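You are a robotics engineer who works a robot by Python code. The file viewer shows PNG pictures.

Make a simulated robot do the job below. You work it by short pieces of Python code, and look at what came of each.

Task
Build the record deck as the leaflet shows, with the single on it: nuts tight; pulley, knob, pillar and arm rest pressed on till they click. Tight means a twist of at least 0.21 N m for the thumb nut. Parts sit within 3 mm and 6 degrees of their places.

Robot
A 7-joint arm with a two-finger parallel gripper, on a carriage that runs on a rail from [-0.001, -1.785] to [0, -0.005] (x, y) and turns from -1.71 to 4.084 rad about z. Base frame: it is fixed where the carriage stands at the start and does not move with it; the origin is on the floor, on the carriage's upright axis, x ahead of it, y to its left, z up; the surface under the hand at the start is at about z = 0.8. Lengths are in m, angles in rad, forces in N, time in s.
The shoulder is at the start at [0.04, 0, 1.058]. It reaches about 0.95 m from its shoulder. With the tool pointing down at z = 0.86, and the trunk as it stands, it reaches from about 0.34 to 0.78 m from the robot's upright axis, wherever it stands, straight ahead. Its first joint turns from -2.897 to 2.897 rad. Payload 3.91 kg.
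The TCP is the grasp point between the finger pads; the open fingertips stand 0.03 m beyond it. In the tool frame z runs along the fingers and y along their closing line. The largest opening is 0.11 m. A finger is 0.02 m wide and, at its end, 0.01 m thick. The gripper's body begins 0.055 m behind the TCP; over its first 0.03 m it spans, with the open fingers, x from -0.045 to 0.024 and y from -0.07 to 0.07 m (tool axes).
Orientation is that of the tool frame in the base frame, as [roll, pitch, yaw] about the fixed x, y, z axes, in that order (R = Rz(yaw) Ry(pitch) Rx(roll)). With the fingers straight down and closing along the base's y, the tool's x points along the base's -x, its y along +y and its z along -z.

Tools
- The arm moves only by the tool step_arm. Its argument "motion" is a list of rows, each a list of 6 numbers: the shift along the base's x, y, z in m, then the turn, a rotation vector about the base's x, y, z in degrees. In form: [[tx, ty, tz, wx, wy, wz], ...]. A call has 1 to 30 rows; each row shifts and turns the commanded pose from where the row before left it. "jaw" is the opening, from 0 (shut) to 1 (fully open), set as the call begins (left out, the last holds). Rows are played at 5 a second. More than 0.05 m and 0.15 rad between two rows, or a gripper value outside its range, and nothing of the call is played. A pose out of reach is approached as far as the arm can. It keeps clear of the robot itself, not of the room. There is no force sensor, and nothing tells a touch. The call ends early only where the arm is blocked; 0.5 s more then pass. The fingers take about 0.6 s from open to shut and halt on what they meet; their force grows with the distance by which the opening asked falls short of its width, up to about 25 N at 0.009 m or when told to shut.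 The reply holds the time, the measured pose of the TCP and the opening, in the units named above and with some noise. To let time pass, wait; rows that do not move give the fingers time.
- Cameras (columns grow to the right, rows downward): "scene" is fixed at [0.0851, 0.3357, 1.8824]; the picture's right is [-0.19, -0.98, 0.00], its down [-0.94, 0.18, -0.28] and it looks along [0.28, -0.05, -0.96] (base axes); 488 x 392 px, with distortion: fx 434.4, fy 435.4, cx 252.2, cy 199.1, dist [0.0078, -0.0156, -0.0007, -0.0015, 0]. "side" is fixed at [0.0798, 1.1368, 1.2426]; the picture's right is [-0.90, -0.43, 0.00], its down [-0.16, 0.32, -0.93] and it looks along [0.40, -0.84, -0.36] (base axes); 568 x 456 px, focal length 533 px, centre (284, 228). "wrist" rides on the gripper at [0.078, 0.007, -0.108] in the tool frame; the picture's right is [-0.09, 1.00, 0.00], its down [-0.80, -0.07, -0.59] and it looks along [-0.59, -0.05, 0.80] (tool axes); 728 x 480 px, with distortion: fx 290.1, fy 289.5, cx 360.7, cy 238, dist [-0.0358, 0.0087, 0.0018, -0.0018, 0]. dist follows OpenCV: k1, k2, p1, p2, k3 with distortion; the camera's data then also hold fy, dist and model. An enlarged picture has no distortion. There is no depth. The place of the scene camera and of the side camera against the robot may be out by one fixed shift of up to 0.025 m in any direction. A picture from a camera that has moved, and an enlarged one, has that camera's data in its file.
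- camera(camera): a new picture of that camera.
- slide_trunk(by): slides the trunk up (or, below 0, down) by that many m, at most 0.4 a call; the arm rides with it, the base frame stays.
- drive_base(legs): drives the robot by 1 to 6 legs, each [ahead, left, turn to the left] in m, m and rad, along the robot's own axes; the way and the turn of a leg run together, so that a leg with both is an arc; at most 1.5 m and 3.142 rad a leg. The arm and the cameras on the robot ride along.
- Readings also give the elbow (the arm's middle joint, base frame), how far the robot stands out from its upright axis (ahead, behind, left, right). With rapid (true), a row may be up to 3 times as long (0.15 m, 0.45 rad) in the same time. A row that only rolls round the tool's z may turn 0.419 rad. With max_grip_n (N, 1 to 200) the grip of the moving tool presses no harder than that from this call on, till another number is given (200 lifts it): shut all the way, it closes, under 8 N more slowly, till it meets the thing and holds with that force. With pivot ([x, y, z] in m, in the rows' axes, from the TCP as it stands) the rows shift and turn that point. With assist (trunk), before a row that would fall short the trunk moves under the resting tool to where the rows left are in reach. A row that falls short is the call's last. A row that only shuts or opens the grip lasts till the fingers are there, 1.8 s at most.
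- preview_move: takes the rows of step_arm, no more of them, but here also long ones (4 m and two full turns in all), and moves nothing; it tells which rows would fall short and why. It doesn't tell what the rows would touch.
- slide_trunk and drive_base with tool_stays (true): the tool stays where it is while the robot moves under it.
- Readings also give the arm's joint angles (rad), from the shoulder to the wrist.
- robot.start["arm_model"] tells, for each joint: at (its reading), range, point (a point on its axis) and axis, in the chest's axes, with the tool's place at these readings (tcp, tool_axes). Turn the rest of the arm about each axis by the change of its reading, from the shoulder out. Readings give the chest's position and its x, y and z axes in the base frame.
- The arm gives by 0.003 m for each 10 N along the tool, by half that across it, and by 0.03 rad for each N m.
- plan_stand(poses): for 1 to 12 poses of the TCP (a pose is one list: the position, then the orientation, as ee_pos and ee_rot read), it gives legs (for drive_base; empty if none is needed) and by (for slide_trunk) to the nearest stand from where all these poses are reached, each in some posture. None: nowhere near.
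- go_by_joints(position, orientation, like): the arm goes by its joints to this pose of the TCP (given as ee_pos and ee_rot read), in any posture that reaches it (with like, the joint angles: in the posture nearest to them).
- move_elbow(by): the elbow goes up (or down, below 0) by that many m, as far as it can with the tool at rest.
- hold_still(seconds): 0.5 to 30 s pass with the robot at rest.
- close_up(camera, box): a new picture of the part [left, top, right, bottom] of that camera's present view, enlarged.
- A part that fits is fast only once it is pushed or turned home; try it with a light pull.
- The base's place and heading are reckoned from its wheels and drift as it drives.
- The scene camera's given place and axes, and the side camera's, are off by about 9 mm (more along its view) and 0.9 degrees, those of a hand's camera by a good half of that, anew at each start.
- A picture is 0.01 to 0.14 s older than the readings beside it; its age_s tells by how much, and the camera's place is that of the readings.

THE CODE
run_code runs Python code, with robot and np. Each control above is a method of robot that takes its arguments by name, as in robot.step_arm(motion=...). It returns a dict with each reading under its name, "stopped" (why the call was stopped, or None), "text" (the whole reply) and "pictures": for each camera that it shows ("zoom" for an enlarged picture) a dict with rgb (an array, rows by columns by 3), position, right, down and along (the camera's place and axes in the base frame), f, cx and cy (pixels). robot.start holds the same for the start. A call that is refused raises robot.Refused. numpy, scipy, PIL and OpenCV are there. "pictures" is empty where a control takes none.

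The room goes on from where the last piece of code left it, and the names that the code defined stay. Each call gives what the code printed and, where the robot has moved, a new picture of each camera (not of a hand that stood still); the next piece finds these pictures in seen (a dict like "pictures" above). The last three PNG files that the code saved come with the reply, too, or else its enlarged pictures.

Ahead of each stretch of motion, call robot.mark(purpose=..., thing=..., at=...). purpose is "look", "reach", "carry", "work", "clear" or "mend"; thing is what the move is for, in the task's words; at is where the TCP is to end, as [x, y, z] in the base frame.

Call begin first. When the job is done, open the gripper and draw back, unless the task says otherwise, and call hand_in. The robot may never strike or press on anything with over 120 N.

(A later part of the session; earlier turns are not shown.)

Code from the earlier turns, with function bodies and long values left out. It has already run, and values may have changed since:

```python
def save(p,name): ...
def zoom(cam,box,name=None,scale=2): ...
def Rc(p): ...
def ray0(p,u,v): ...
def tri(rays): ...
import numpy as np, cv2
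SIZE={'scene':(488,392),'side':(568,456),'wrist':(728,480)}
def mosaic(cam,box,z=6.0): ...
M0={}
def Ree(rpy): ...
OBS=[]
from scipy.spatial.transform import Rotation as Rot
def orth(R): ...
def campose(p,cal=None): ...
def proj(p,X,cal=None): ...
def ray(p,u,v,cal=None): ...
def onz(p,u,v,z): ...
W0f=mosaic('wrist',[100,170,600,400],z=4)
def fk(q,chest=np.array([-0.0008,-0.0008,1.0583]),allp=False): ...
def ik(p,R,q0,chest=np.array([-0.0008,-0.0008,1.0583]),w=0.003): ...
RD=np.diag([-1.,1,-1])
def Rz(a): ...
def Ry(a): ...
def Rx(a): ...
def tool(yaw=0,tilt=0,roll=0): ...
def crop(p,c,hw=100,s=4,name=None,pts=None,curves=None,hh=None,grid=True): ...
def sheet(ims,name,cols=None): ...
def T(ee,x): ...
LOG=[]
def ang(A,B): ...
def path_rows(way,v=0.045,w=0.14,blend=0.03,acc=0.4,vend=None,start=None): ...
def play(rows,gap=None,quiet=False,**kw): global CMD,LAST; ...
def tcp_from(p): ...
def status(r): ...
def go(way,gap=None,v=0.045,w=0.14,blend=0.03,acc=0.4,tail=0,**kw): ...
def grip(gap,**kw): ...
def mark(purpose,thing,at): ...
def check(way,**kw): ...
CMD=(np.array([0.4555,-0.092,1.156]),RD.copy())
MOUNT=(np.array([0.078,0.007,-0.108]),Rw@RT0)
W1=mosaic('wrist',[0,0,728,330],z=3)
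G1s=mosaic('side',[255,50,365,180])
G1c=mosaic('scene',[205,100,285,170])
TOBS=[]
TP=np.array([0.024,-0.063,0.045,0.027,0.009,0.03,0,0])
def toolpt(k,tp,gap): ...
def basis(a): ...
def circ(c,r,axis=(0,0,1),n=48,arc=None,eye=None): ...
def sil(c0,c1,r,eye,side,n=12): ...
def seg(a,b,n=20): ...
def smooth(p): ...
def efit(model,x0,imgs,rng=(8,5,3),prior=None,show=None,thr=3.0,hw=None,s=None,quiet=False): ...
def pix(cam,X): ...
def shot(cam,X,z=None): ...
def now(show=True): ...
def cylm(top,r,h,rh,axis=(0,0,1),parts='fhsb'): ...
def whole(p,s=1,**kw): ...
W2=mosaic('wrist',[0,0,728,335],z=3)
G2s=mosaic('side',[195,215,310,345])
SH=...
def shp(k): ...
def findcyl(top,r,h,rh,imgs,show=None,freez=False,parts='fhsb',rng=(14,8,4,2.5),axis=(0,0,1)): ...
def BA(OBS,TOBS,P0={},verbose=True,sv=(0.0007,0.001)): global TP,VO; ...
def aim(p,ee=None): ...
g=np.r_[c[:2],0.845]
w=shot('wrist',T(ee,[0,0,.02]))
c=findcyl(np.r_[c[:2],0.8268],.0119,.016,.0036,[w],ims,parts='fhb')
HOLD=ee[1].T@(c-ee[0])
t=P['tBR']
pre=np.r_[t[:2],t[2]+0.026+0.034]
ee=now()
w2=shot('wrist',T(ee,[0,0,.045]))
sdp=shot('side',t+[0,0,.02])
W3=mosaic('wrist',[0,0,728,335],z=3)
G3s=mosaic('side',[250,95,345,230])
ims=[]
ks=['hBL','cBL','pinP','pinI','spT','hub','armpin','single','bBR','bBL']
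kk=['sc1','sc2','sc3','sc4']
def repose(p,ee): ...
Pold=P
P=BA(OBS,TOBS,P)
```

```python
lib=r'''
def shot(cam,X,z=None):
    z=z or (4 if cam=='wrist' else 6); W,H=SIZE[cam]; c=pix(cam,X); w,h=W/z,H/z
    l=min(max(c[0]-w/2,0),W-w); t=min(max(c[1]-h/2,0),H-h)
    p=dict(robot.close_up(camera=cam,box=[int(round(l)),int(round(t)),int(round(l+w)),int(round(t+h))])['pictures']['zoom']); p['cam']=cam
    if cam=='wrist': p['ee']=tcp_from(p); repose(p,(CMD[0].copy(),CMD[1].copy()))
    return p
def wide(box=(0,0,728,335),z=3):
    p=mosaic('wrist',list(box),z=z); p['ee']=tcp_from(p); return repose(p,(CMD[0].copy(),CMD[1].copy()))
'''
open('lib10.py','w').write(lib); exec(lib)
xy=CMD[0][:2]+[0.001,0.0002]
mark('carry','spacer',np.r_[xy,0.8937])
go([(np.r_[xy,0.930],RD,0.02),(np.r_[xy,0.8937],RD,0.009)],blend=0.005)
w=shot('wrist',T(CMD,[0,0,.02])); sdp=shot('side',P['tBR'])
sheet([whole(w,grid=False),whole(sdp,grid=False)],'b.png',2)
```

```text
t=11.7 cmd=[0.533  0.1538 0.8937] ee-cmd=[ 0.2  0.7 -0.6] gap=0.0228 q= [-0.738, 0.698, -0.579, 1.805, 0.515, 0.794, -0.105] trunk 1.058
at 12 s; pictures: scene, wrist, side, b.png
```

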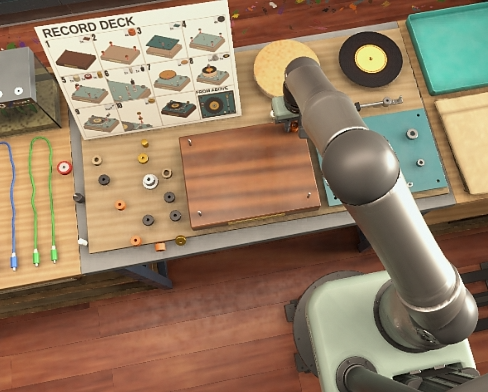

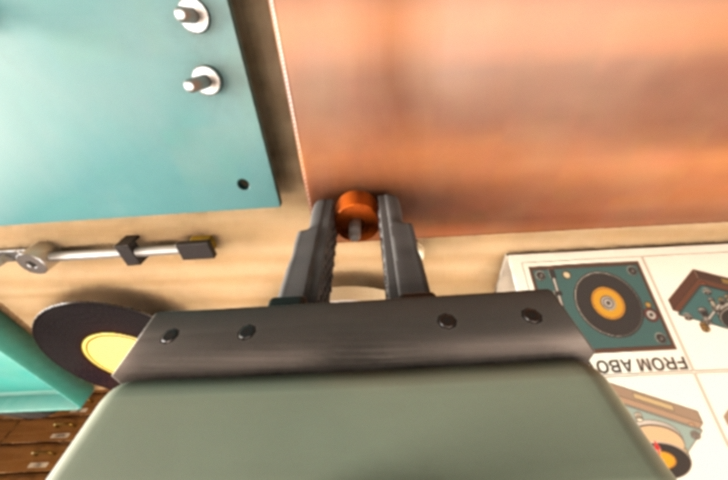

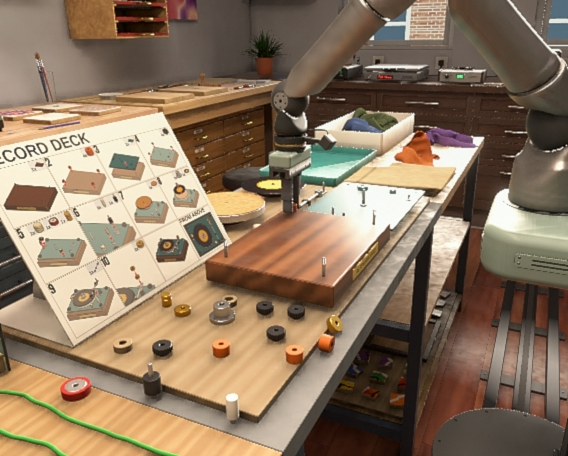

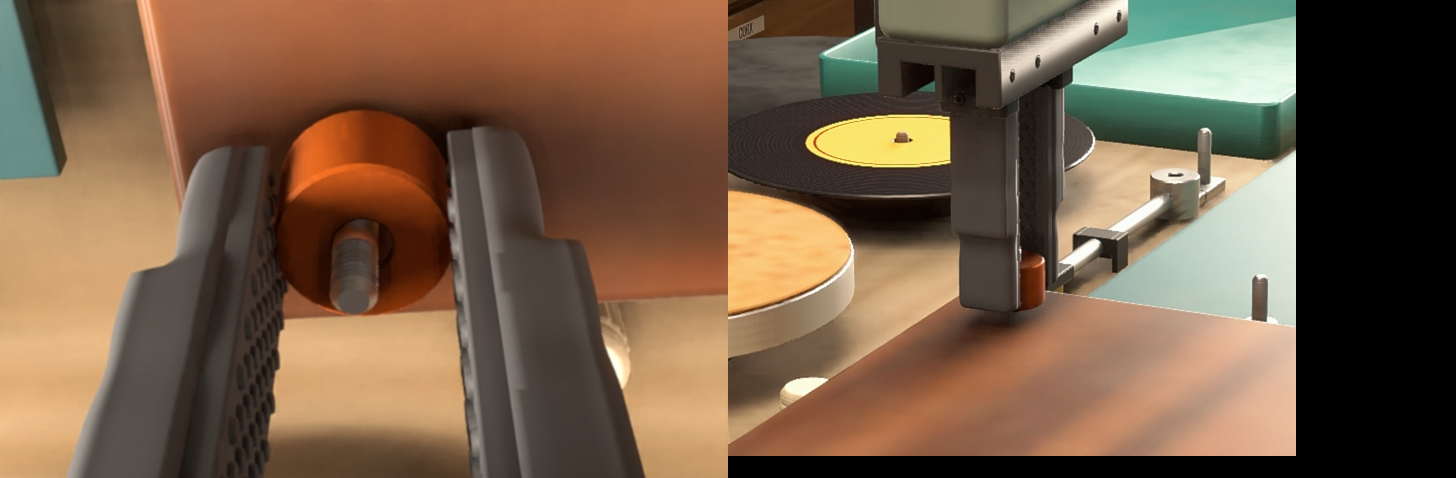

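```python
lib=r'''
def findpin(base,r,h,imgs,show=None,rng=(10,6,3,2),tip=None,hw=None):
    base=np.array(base,float)
    def m(x,p,eye):
        b=np.r_[x,base[2]]; t=b+[0,0,h]
        out=[sil(b,t,r,eye,1,16),sil(b,t,r,eye,-1,16),circ(b,r,arc=(-80,80),eye=eye,n=20)]
        if tip: out.append(circ(b+[0,0,tip[0]],tip[1],n=20))
        return out
    x=np.r_[efit(m,base[:2],imgs,rng=rng,show=show,thr=1.5,hw=hw),base[2]]; print('  pin',x,'shift mm',np.round((x-base)*1e3,2)); return x
def inhand(guess,r,h,rh,w,show=None,parts='fhb',axis=(0,0,1)):
    c=findcyl(T(CMD,guess),r,h,rh,[w],show,parts=parts,axis=axis,rng=(8,5,3,2)); H=CMD[1].T@(c-CMD[0]); print('  in hand mm',np.round(H*1e3,2)); return H
'''
open('lib11.py','w').write(lib); exec(lib)
def fetch_spacer(k,stud,first=None):
    global HOLD,ims,st
    ims=[]
    mark('clear','spacer',CMD[0]+[0,0,0.05]); grip(0.04,quiet=True)
    x,y,z=P[k]
    mark('reach','spacer',[x,y,0.8455])
    go([(np.r_[CMD[0][:2],0.965],RD),([x,y,0.965],RD),([x,y,0.872],RD)],blend=0.04)
    w=shot('wrist',P[k]); c=findcyl(P[k],*SH['s'],[w],ims)
    assert np.linalg.norm(c-P[k])<0.004
    g=np.r_[c[:2],0.8455]; go([(g,RD)],v=0.02,quiet=True); r=grip(0.0)
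    assert 0.02<r['finger_gap']<0.025
    t=P['t'+stud]; pre=np.r_[t[:2],t[2]+0.011+0.035]
    mark('carry','spacer',np.r_[t[:2],0.8937])
    go([(np.r_[g[:2],0.96],RD),(np.r_[t[:2],0.96],RD),(pre,RD)],blend=[0.045,0.03])
    w=shot('wrist',T(CMD,[0,0,.04]),z=5); HOLD=inhand([0,0,0.8455-z],*SH['s'],w,ims)
    st=findpin(P['b'+stud],0.003,0.012,[w],ims)
    print('shift needed mm',(st-T(CMD,HOLD))[:2]*1e3)
    sdp=shot('side',t); ims.append(crop(sdp,proj(sdp,t),hw=110,s=2,grid=False))
    sheet(ims,'b.png',4)
fetch_spacer('s1','BL')
```

```text
t=15.9 cmd=[0.4268 0.6157 0.872 ] ee-cmd=[-0.6 -1.  -1.3] gap=0.0398 q= [-1.161, 1.279, -0.517, 0.627, 0.513, 1.312, 0.855] trunk 1.0595
  inliers ['86/96']
  found [0.4272 0.6167 0.8273] shift mm [0.45 1.04 0.  ]
t=17.6 cmd=[0.4272 0.6167 0.8455] ee-cmd=[-0.1 -0.2 -1.1] gap=0.0232 q= [-1.154, 1.319, -0.508, 0.614, 0.513, 1.283, 0.857] trunk 1.0594
t=20.0 cmd=[0.5378 0.4163 0.9349] ee-cmd=[ 1.5  0.7 -1.2] gap=0.0232 q= [-1.0, 0.941, -0.576, 1.189, 0.503, 1.152, 0.414] trunk 1.0562
  inliers ['58/72']
  found [0.5368 0.4162 0.9167] shift mm [-1.01 -0.11  0.  ]
  in hand mm [ 1.01 -0.11 18.2 ]
  inliers ['46/52']
  pin [0.5368 0.4163 0.8577] shift mm [-1.11 -0.13  0.  ]
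shift needed mm [-0.059  0.071]
at 20 s; pictures: scene, wrist, side, b.png
```

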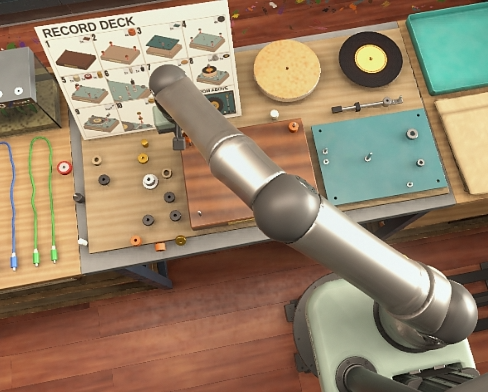

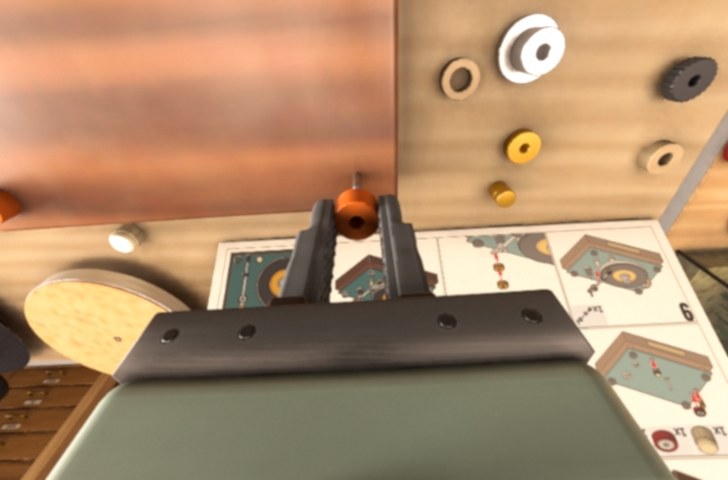

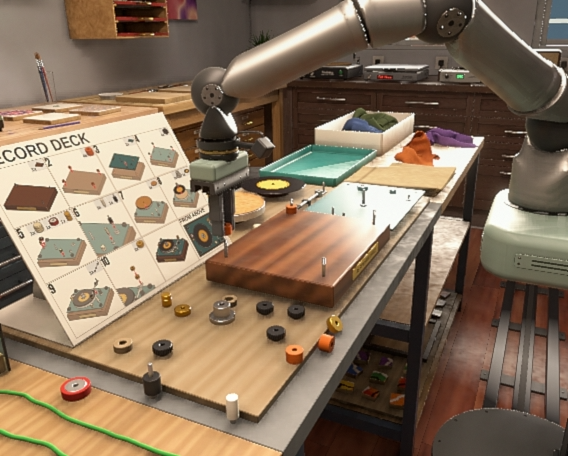

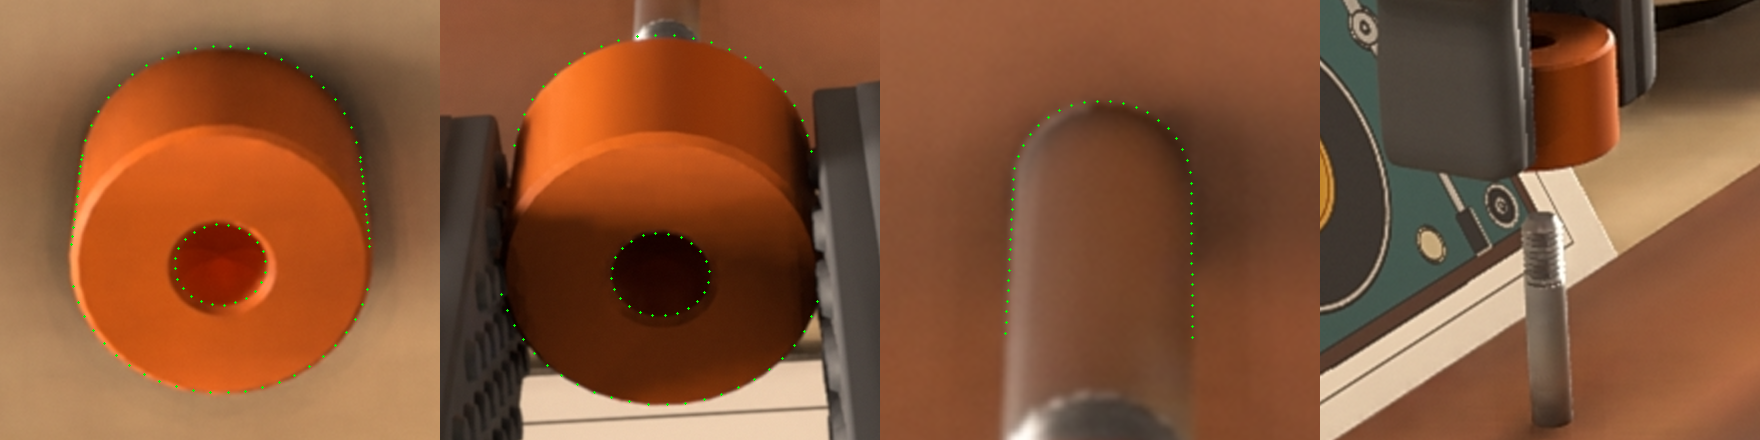

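```python
def lower_spacer(zend=0.8937):
    xy=CMD[0][:2]+(st-T(CMD,HOLD))[:2]
    go([(np.r_[xy,CMD[0][2]-0.006],RD,0.009),(np.r_[xy,zend],RD,0.01)],blend=0.003)
    assert LAST['ee_pos'][2]-zend<0.003
    w=shot('wrist',T(CMD,[0,0,.02]),z=5); whole(w,grid=False,name='c.png')
    H=inhand(HOLD,*SH['s'],w); assert np.linalg.norm(H-HOLD)<0.0015
lower_spacer()
fetch_spacer('s3','FR')
```

```text
t=21.3 cmd=[0.5378 0.4164 0.8937] ee-cmd=[0.  0.2 0.4] gap=0.0232 q= [-0.991, 0.988, -0.548, 1.213, 0.517, 1.079, 0.403] trunk 1.0562
  inliers ['44/72']
  found [0.5369 0.4162 0.8755] shift mm [ 0.08 -0.02  0.  ]
  in hand mm [ 0.92 -0.13 18.2 ]
t=24.6 cmd=[0.3294 0.5875 0.872 ] ee-cmd=[-1.1  0.6 -2.8] gap=0.0401 q= [-1.393, 1.033, -0.531, 1.187, 0.524, 1.056, 0.824] trunk 1.0591
  inliers ['84/96']
  found [0.3292 0.588  0.8273] shift mm [-0.25  0.54  0.  ]
t=26.3 cmd=[0.3292 0.588  0.8455] ee-cmd=[-1.4  1.4 -0.9] gap=0.0226 q= [-1.386, 1.07, -0.511, 1.185, 0.532, 1.016, 0.82] trunk 1.0591
t=29.8 cmd=[0.3495 0.1567 0.9349] ee-cmd=[-1.6 -1.2 -1.8] gap=0.0226 q= [-1.173, 0.293, -0.773, 2.349, 0.358, 0.613, 0.124] trunk 1.0576
  inliers ['43/72']
  found [0.3501 0.1566 0.9167] shift mm [ 0.56 -0.1   0.  ]
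  in hand mm [-0.56 -0.1  18.16]
  inliers ['50/52']
  pin [0.3499 0.1562 0.8577] shift mm [ 0.47 -0.44  0.  ]
shift needed mm [-0.1619 -0.3587]
at 30 s; pictures: scene, wrist, side, c.png, b.png
```

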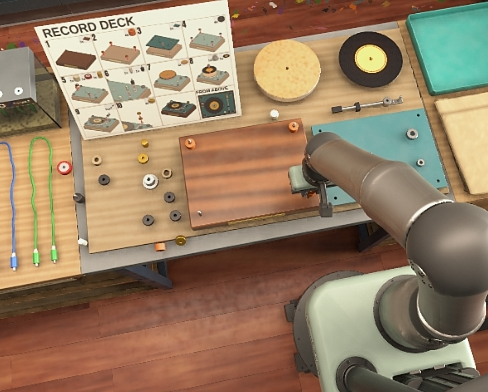

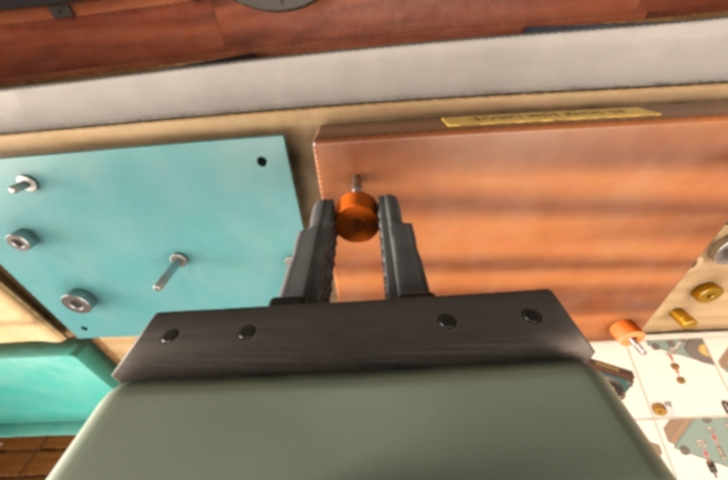

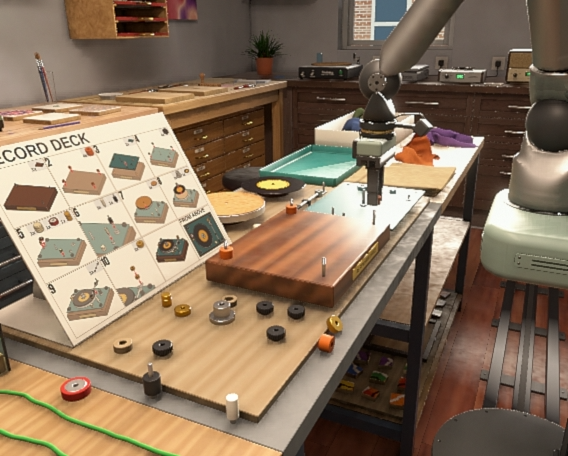

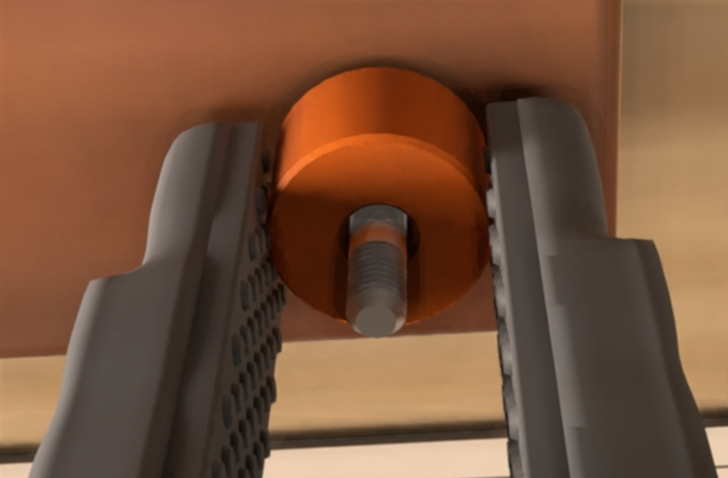

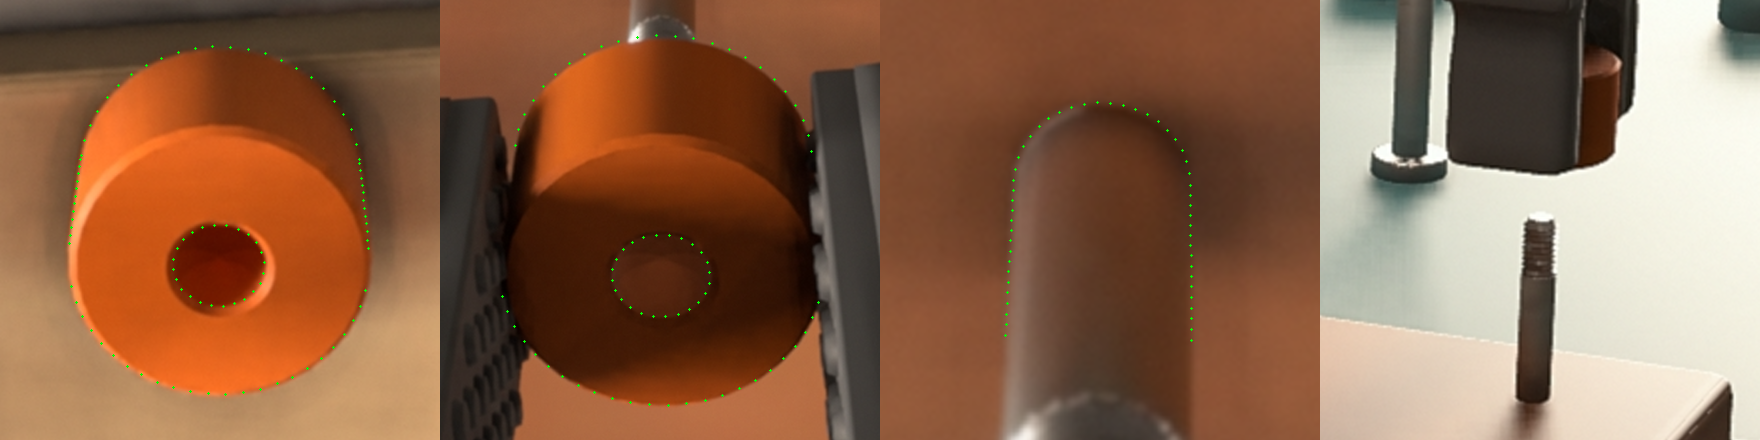

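```python
lower_spacer()
ims=[]
def axv(yaw,el): return np.array([np.cos(el)*np.cos(yaw),np.cos(el)*np.sin(yaw),np.sin(el)])
def free_cyl(c,yaw,el,r,h,rh,imgs,show,rng=(14,8,4,2.5),fix_el=False):
    "c: middle; axis through the seen face"
    def m(x,p,eye):
        a=axv(x[3],el if fix_el else x[4]); 
        if a@(eye-x[:3])<0: a=-a
        return cylm(None,r,h,rh)(x[:3]+a*h/2,eye,a)
    return efit(m,np.r_[c,yaw,el],imgs,rng=rng,show=show)
c0=tri([ray(M0['scene'],682*1.0103,1347*1.0103),ray(M0['side'],1666*1.0327,1041*1.0327)])[0]; print(c0)
LS=free_cyl(c0,np.pi,0,*SH['s'],[M0['scene'],M0['side']],ims); print('lying spacer',LS[:3],np.degrees(LS[3:]))
c0=tri([ray(M0['scene'],802*1.0103,1306*1.0103),ray(M0['side'],1711*1.0327,927*1.0327)])[0]; print(c0)
LW=free_cyl(c0,np.pi,0.8,*SH['w'],[M0['scene'],M0['side']],ims); print('leaning weight',LW[:3],np.degrees(LW[3:]))
sheet(ims,'b.png',4)
print('board edge',P['brdFL'],P['brdFR'])
for u,v in [(400,1421),(1400,1246),(2430,1092)]: print('table edge',onz(M0['scene'],u*1.0103,v*1.0103,0.8007))
for u,v in [(2085,10),(1120,168),(2440,1090),(205,1440),(140,620)]: print('table',onz(M0['scene'],u*1.0103,v*1.0103,0.8007))
```

```text
t=31.3 cmd=[0.3493 0.1563 0.8937] ee-cmd=[-0.6 -0.  -1.2] gap=0.0226 q= [-1.054, 0.394, -0.651, 2.37, 0.501, 0.506, -0.007] trunk 1.0576
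  inliers ['41/72']
  found [0.35   0.1563 0.8755] shift mm [0.13 0.03 0.  ]
  in hand mm [-0.68 -0.07 18.16]
[0.3046 0.533  0.8106]
  inliers ['82/96', '76/96']
lying spacer [0.3043 0.5332 0.8116] [178.2453   0.7781]
[0.312  0.4814 0.8126]
  inliers ['87/96', '78/96']
leaning weight [0.312  0.4815 0.8126] [179.3449  41.2172]
board edge [0.3213 0.7064 0.8107] [ 0.3059 -0.2078  0.8108]
table edge [0.298  0.6541 0.8007]
table edge [0.293  0.2309 0.8007]
table edge [ 0.2765 -0.2171  0.8007]
table [ 0.8326 -0.2228  0.8007]
table [0.8337 0.2552 0.8007]
table [ 0.2765 -0.2216  0.8007]
table [0.3052 0.7344 0.8007]
table [0.684  0.7343 0.8007]
at 31 s; pictures: scene, wrist, side, c.png, b.png
```

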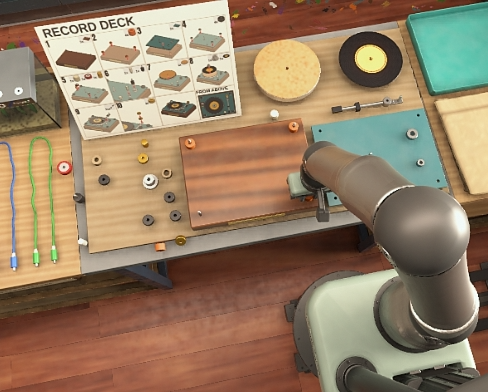

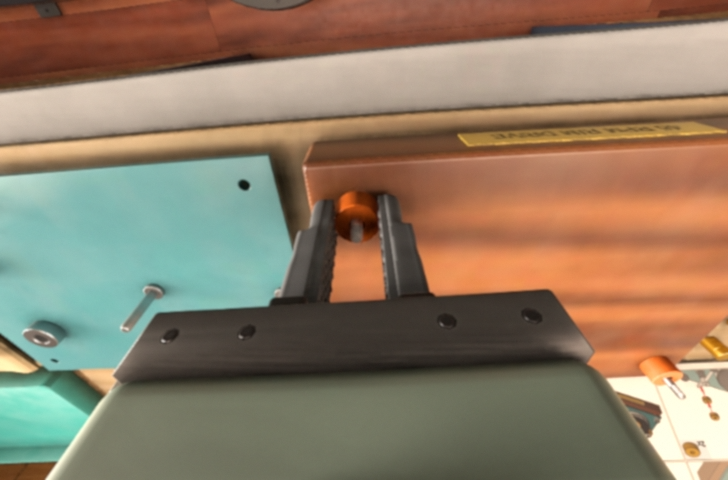

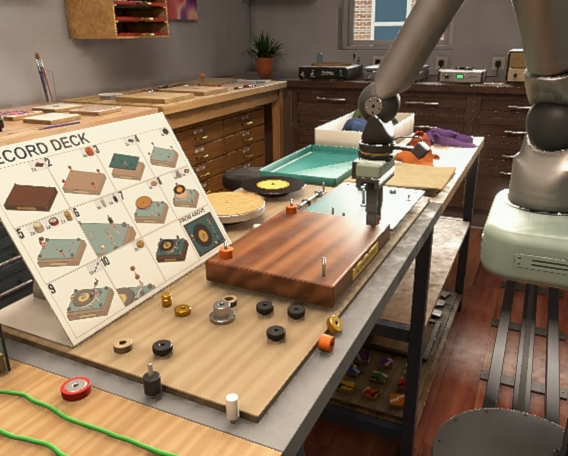

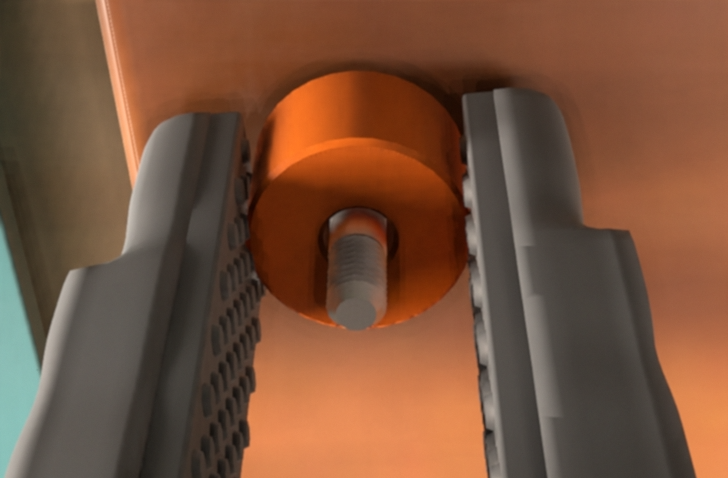

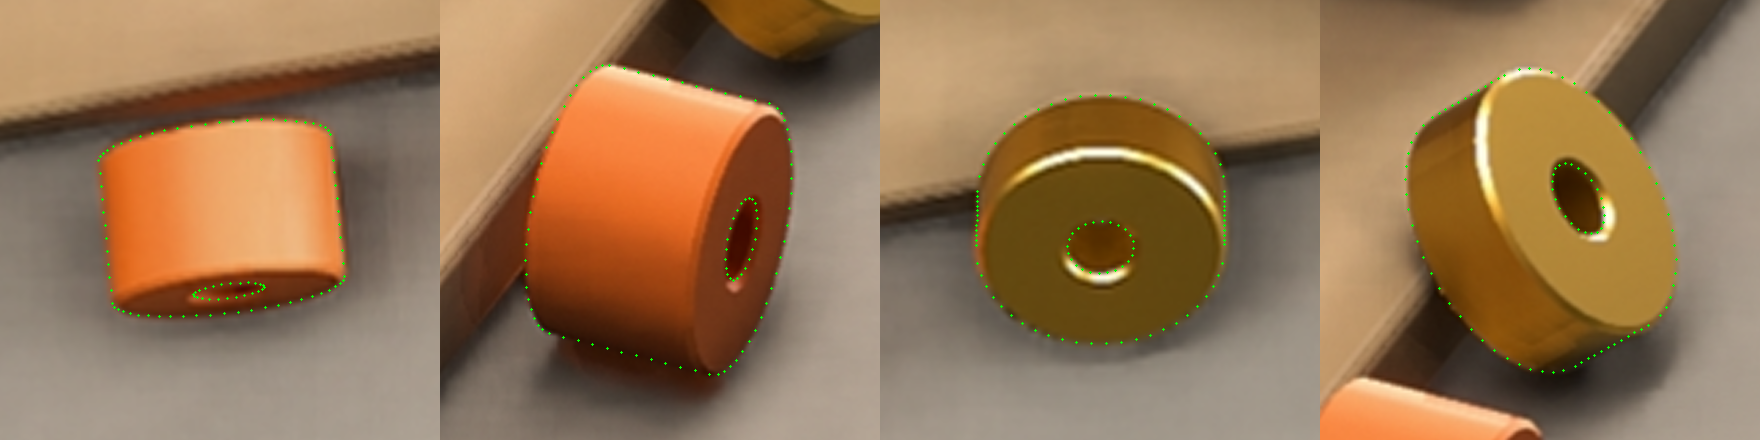

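```python
q=np.array(LAST['joint angles'])
Rg=tool(-1.5,40); D4=np.array([-0.001,0,0.0245])   # spacer middle in the tool frame
pg=LS[:3]-Rg@D4
qg,e,er=ik(pg,Rg,q); print(pg,qg,e,er)
for psi in [0,-30,-45,-60,-90,-120]:
    Rp=tool(psi,-50); pp=np.r_[P['tFL'][:2],0.872]-Rp@D4
    qq,e,er=ik(pp,Rp,qg); print(psi,qq,round(e,4),round(er,4), fk(qq,allp=True)[2][[3,5]].round(2).tolist())
pre=pg-Rg[:,2]*0.035
way=[(np.r_[CMD[0][:2],0.96],RD),(pre-Rg[:,2]*0.08+[0,0,0.03],Rg),(pre,Rg),(pg,Rg)]
check(way)
for psi in [0,-45,-60]:
    Rp=tool(psi,-50); pp=np.r_[P['tFL'][:2],0.872]-Rp@D4
    check(way+[(pg+[0,0,.07],Rg),(pp+[0,0,0.09],Rp),(pp,Rp)])
```

```text
[0.2878 0.5336 0.8297] [-2.0404  1.2633 -1.0549  1.6619  0.5523  0.5537  1.0913] 5.3801940003619365e-05 0.00030360543702496096
0 [-1.0141  1.1068 -0.5596  1.2362  0.8948  1.7968  0.3009] 0.0 0.0002 [[0.24, 0.29, 1.2], [0.53, 0.42, 1.02]]
-30 [-1.0291  0.9759 -0.6104  1.5804  1.1899  1.5762  0.4567] 0.0 0.0002 [[0.23, 0.27, 1.25], [0.51, 0.33, 1.02]]
-45 [-1.0738  0.9202 -0.6597  1.7553  1.3668  1.4735  0.5062] 0.0 0.0002 [[0.21, 0.27, 1.26], [0.48, 0.3, 1.02]]
-60 [-1.1519  0.8793 -0.7273  1.9232  1.571   1.3861  0.5497] 0.0 0.0002 [[0.19, 0.27, 1.28], [0.44, 0.27, 1.02]]
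-90 [-1.4328  0.8794 -0.9201  2.2069  2.0545  1.2597  0.7008] 0.0001 0.0003 [[0.11, 0.3, 1.28], [0.35, 0.24, 1.02]]
-120 [-1.8493  1.0629 -1.1573  2.3535  2.4905  1.0659  1.1385] 0.0001 0.0004 [[-0.02, 0.34, 1.23], [0.27, 0.27, 1.02]]
15 rows: every row is in reach
29 rows: every row is in reach
30 rows: every row is in reach
31 rows: every row is in reach
at 31 s; pictures: scene, wrist, side
```

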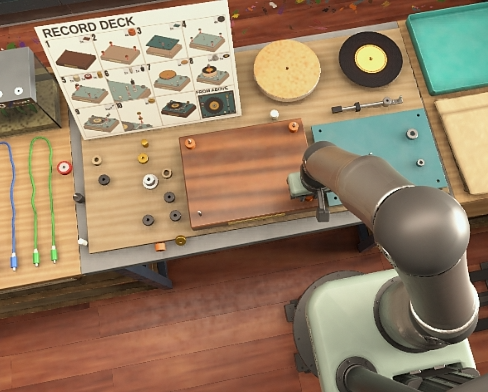

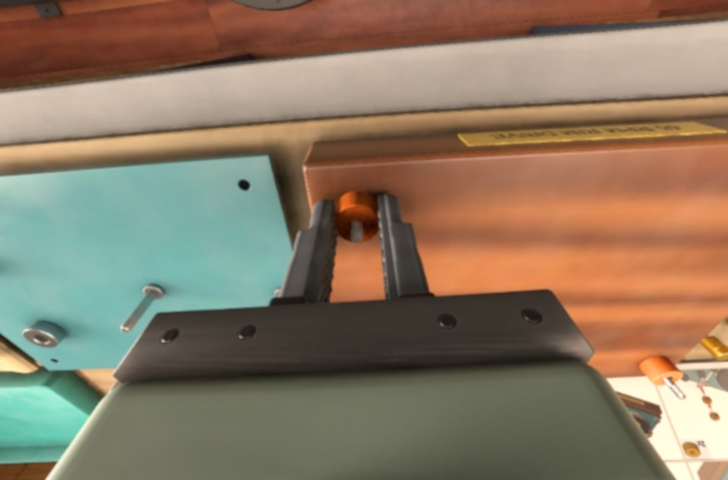

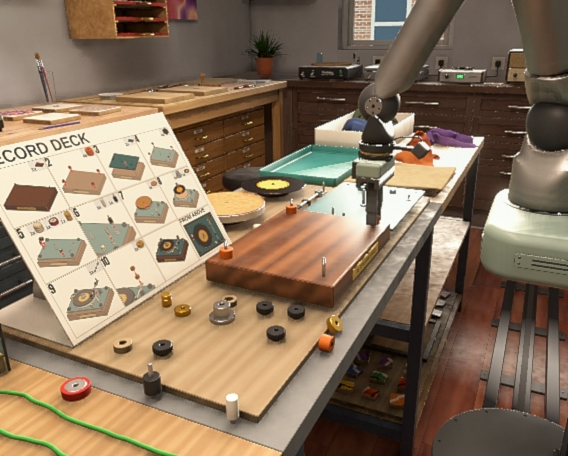

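```python
D4=np.array([0.0005,0,0.0245]); pg=LS[:3]-Rg@D4; pre=pg-Rg[:,2]*0.028
mark('clear','spacer',CMD[0]+[0,0,0.05]); grip(0.035,quiet=True)
mark('reach','spacer',pg)
go([(np.r_[CMD[0][:2],0.965],RD),(pre-Rg[:,2]*0.05+[0,0,0.035],Rg),(pre,Rg)],blend=[0.04,0.05])
w=shot('wrist',LS[:3]); sdp=shot('side',LS[:3]+[0,0,.015]); scp=shot('scene',LS[:3]); ims=[]
def m(x,p,eye):
    a=axv(x[3],0); return cylm(None,*SH['s'])(np.r_[x[:3]]+a*.008,eye,a)
L2=efit(lambda x,p,eye:m(np.r_[x[:2],LS[2],x[2]],p,eye),np.r_[LS[:2],LS[3]],[w],rng=(14,8,4,2),show=ims); print(L2[:2]-LS[:2],np.degrees(L2[2]))
tp=[[sx*.0092,sy*.0172,.03] for sx in(-1,1) for sy in (-1,1)]
sheet([whole(w,grid=False),whole(sdp,grid=False,pts=proj(sdp,T(CMD,tp))),whole(scp,grid=False,pts=proj(scp,T(CMD,tp)))]+ims,'b.png',2)
```

```text
t=35.7 cmd=[0.271  0.534  0.8522] ee-cmd=[ 1.1 -0.4 -0.5] gap=0.0348 q= [-1.756, 0.922, -0.515, 1.681, -0.532, 0.599, 1.909] trunk 1.0575
  inliers ['84/96']
[0.0001 0.0003] 178.09992661814496
at 36 s; pictures: scene, wrist, side, b.png
```

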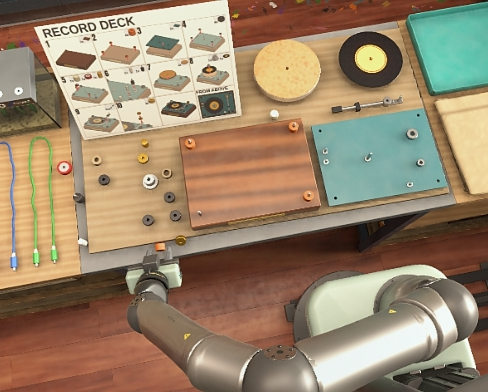

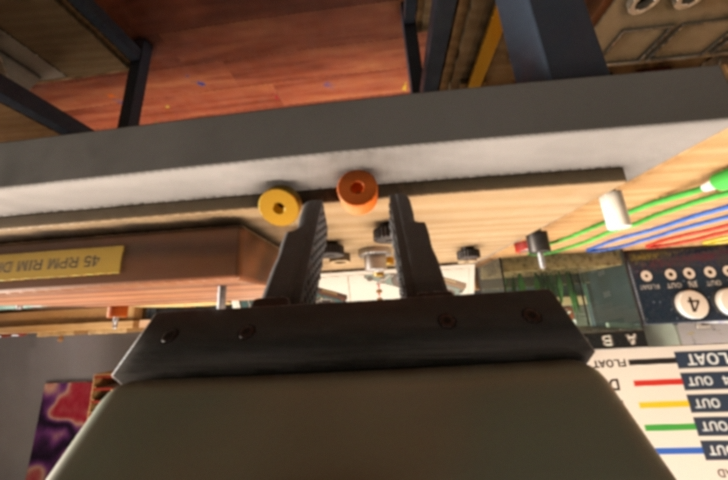

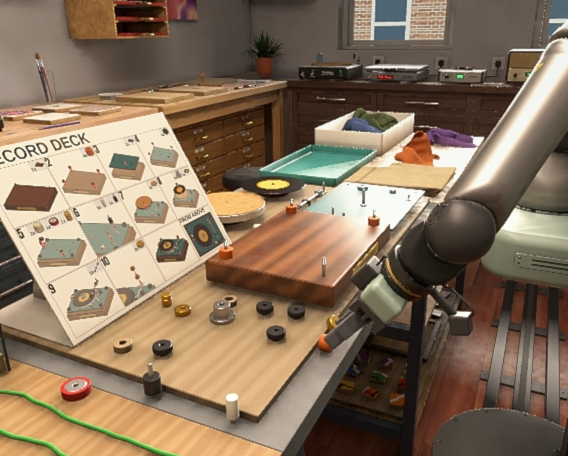

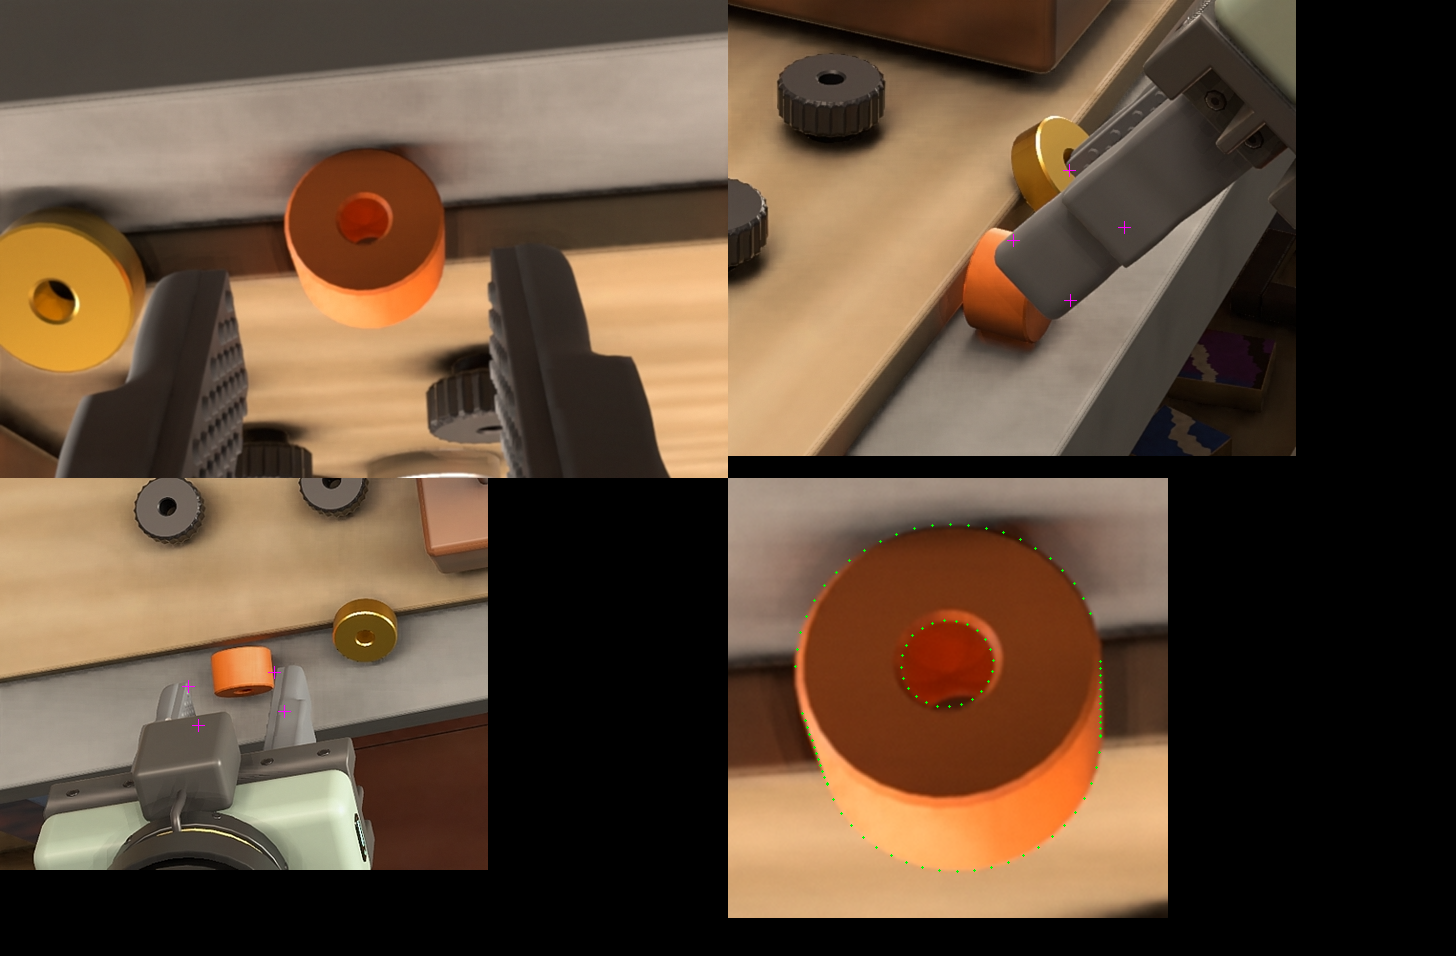

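```python
pg=np.r_[L2[:2],LS[2]]-Rg@D4
go([(pg,Rg)],v=0.015,quiet=True); grip(0.0)
w=shot('wrist',LS[:3],z=5); sdp=shot('side',LS[:3]+[0,0,.015]); scp=shot('scene',LS[:3]); ims=[]
def heldfit(c,a,shape,w,ims,parts='fhb',free=(0,2),ang=True,rng=(8,5,3,2)):
    "middle c and axis a (toward the seen face) in the tool frame"
    c=np.array(c,float); a=np.array(a,float); ee=w['ee']
    def unpack(x):
        cc=c.copy(); cc[list(free)]+=x[:len(free)]
        return cc,(Rot.from_rotvec([0,x[-1]*100,0]).apply(a) if ang else a)
    def m(x,p,eye):
        cc,aa=unpack(x); aw=ee[1]@aa
        return cylm(None,*shape,parts=parts)(T(ee,cc)+aw*shape[1]/2,eye,aw)
    x=efit(m,np.zeros(len(free)+1),[w],rng=rng,show=ims); cc,aa=unpack(x)
    print('  held mm',np.round(cc*1e3,2),'axis',aa,'turned deg',np.degrees(x[-1]*100) if ang else 0); return cc,aa
a4=Rg.T@axv(L2[2],0)
H4,A4=heldfit(D4,a4,SH['s'],w,ims,free=(0,1))
sheet([whole(w,grid=False),whole(sdp,grid=False),whole(scp,grid=False)]+ims,'b.png',2)
```

```text
t=37.5 cmd=[0.2891 0.5339 0.8307] ee-cmd=[-1.6  1.1 -1. ] gap=0.023 q= [-1.723, 0.976, -0.515, 1.658, -0.532, 0.557, 1.909] trunk 1.0575
  inliers ['42/72']
  held mm [-0.06 -0.1  24.5 ] axis [ 0.8088  0.007  -0.5881] turned deg -3.978032640421875
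at 38 s; pictures: scene, wrist, side, b.png
```

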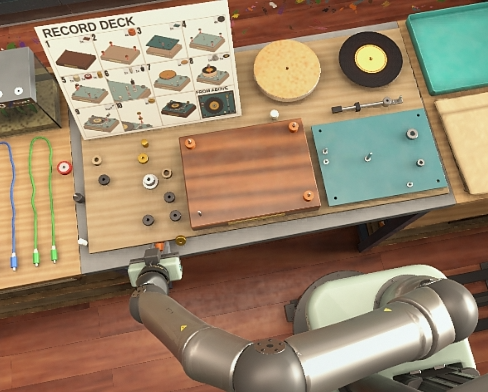

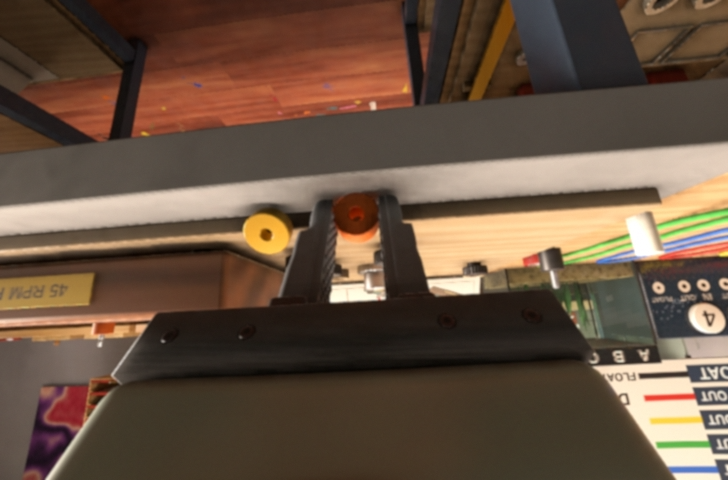

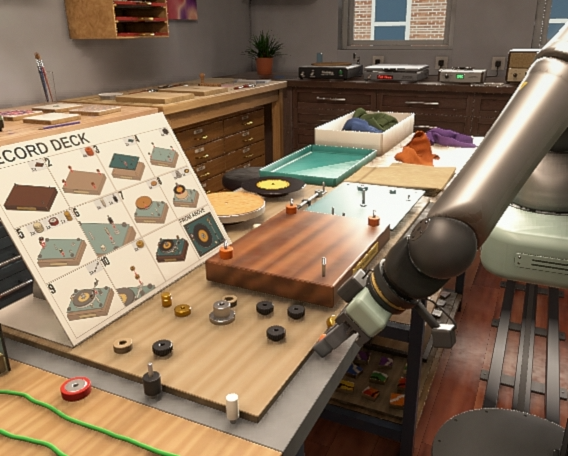

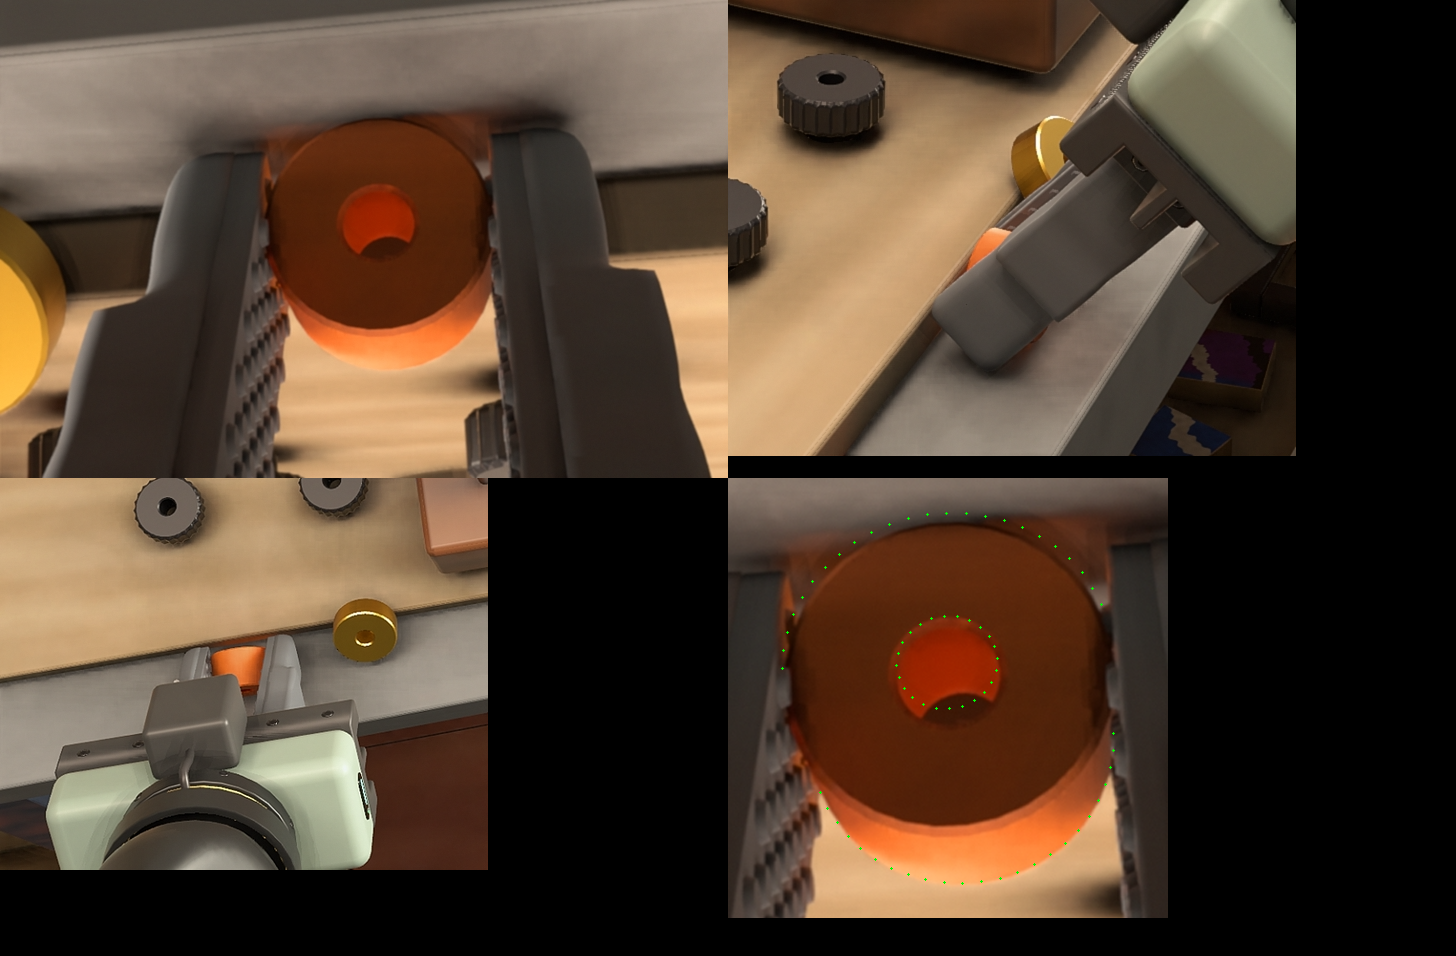

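```python
Rp=tool(-45,-50); t=P['tFL']
def at(c,R,D): return (np.array(c,float)-R@D,R)
mark('carry','spacer',at(np.r_[t[:2],0.872],Rp,D4)[0])
go([at(LS[:3]+[-0.006,0,0.075],Rg,D4),at(np.r_[t[:2],0.955],Rp,D4),at(np.r_[t[:2],0.907],Rp,D4)],blend=[0.035,0.02])
w=shot('wrist',T(CMD,D4),z=5); sdp=shot('side',t); scp=shot('scene',t); ims=[]
H4,A4=heldfit(D4,a4,SH['s'],w,ims,free=(0,1))
print('axis in base',Rp@A4)
sheet([whole(w,grid=False,pts=proj(w,[t,P['bFL']])),whole(sdp,grid=False),whole(scp,grid=False)]+ims,'b.png',2)
```

```text
t=41.4 cmd=[0.3678 0.4064 0.9224] ee-cmd=[-2.2  0.4 -1. ] gap=0.023 q= [-0.36, 0.75, 0.314, 1.766, 0.792, 1.002, 0.834] trunk 1.0575
  inliers ['66/72']
  held mm [-0.57 -0.11 24.5 ] axis [ 0.7629  0.007  -0.6464] turned deg 0.27410399784118367
axis in base [0.0083 0.0016 1.    ]
at 41 s; pictures: scene, wrist, side, b.png
```

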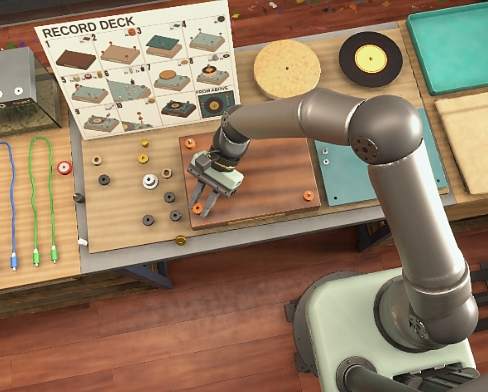

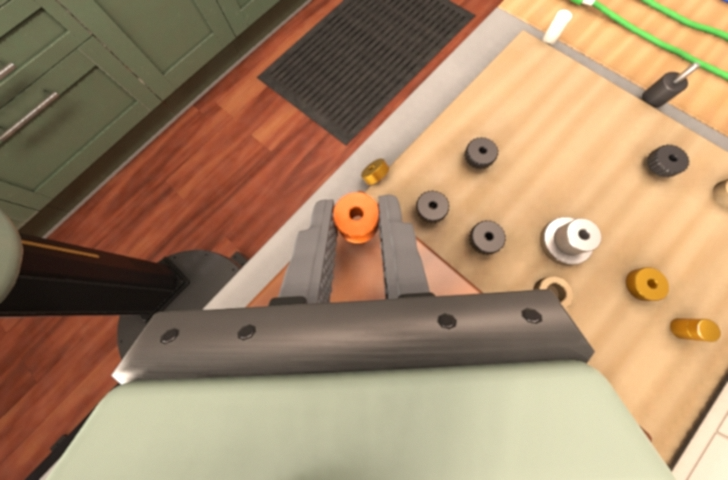

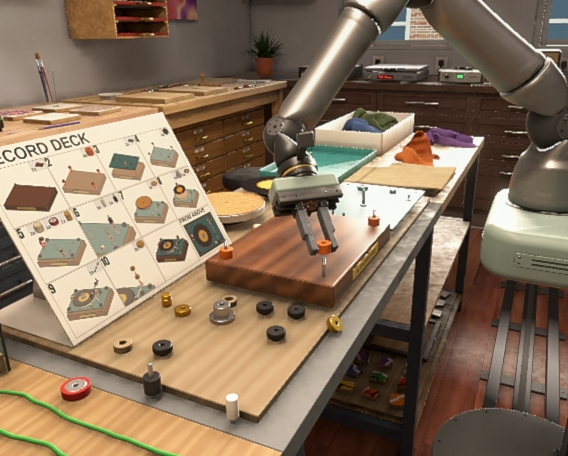

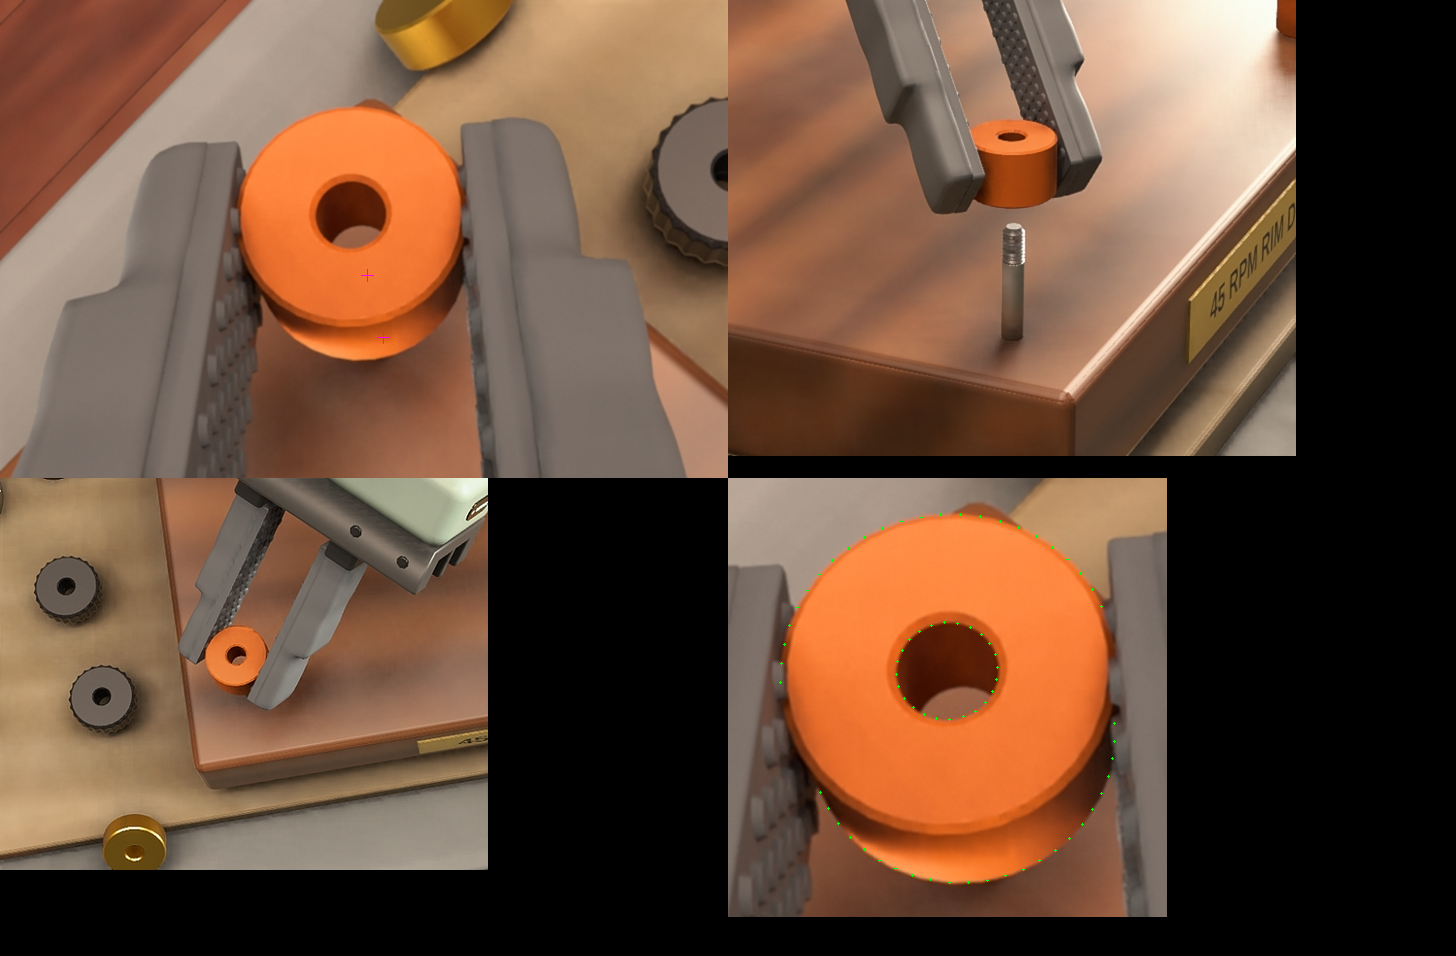

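```python
ims=[]
top=T(CMD,H4)+[0,0,.008]
c=findcyl(top,*SH['s'],[sdp,scp],ims,freez=True,parts='fhb',rng=(6,4,2))
print('to stud mm',(P['tFL']-c)*1e3)
st=findpin(P['bFL'],.003,.018,[sdp,M0['scene']],ims,rng=(4,2))
sheet(ims,'b.png',4)
```

```text
inliers ['56/72', '62/72']
  found [0.3554 0.4193 0.915 ] shift mm [ 0.72 -0.04  0.82]
to stud mm [ -1.131    0.5993 -26.0998]
  inliers ['50/52', '49/52']
  pin [0.3544 0.4199 0.8577] shift mm [ 0.11 -0.01  0.  ]
at 41 s; pictures: b.png
```

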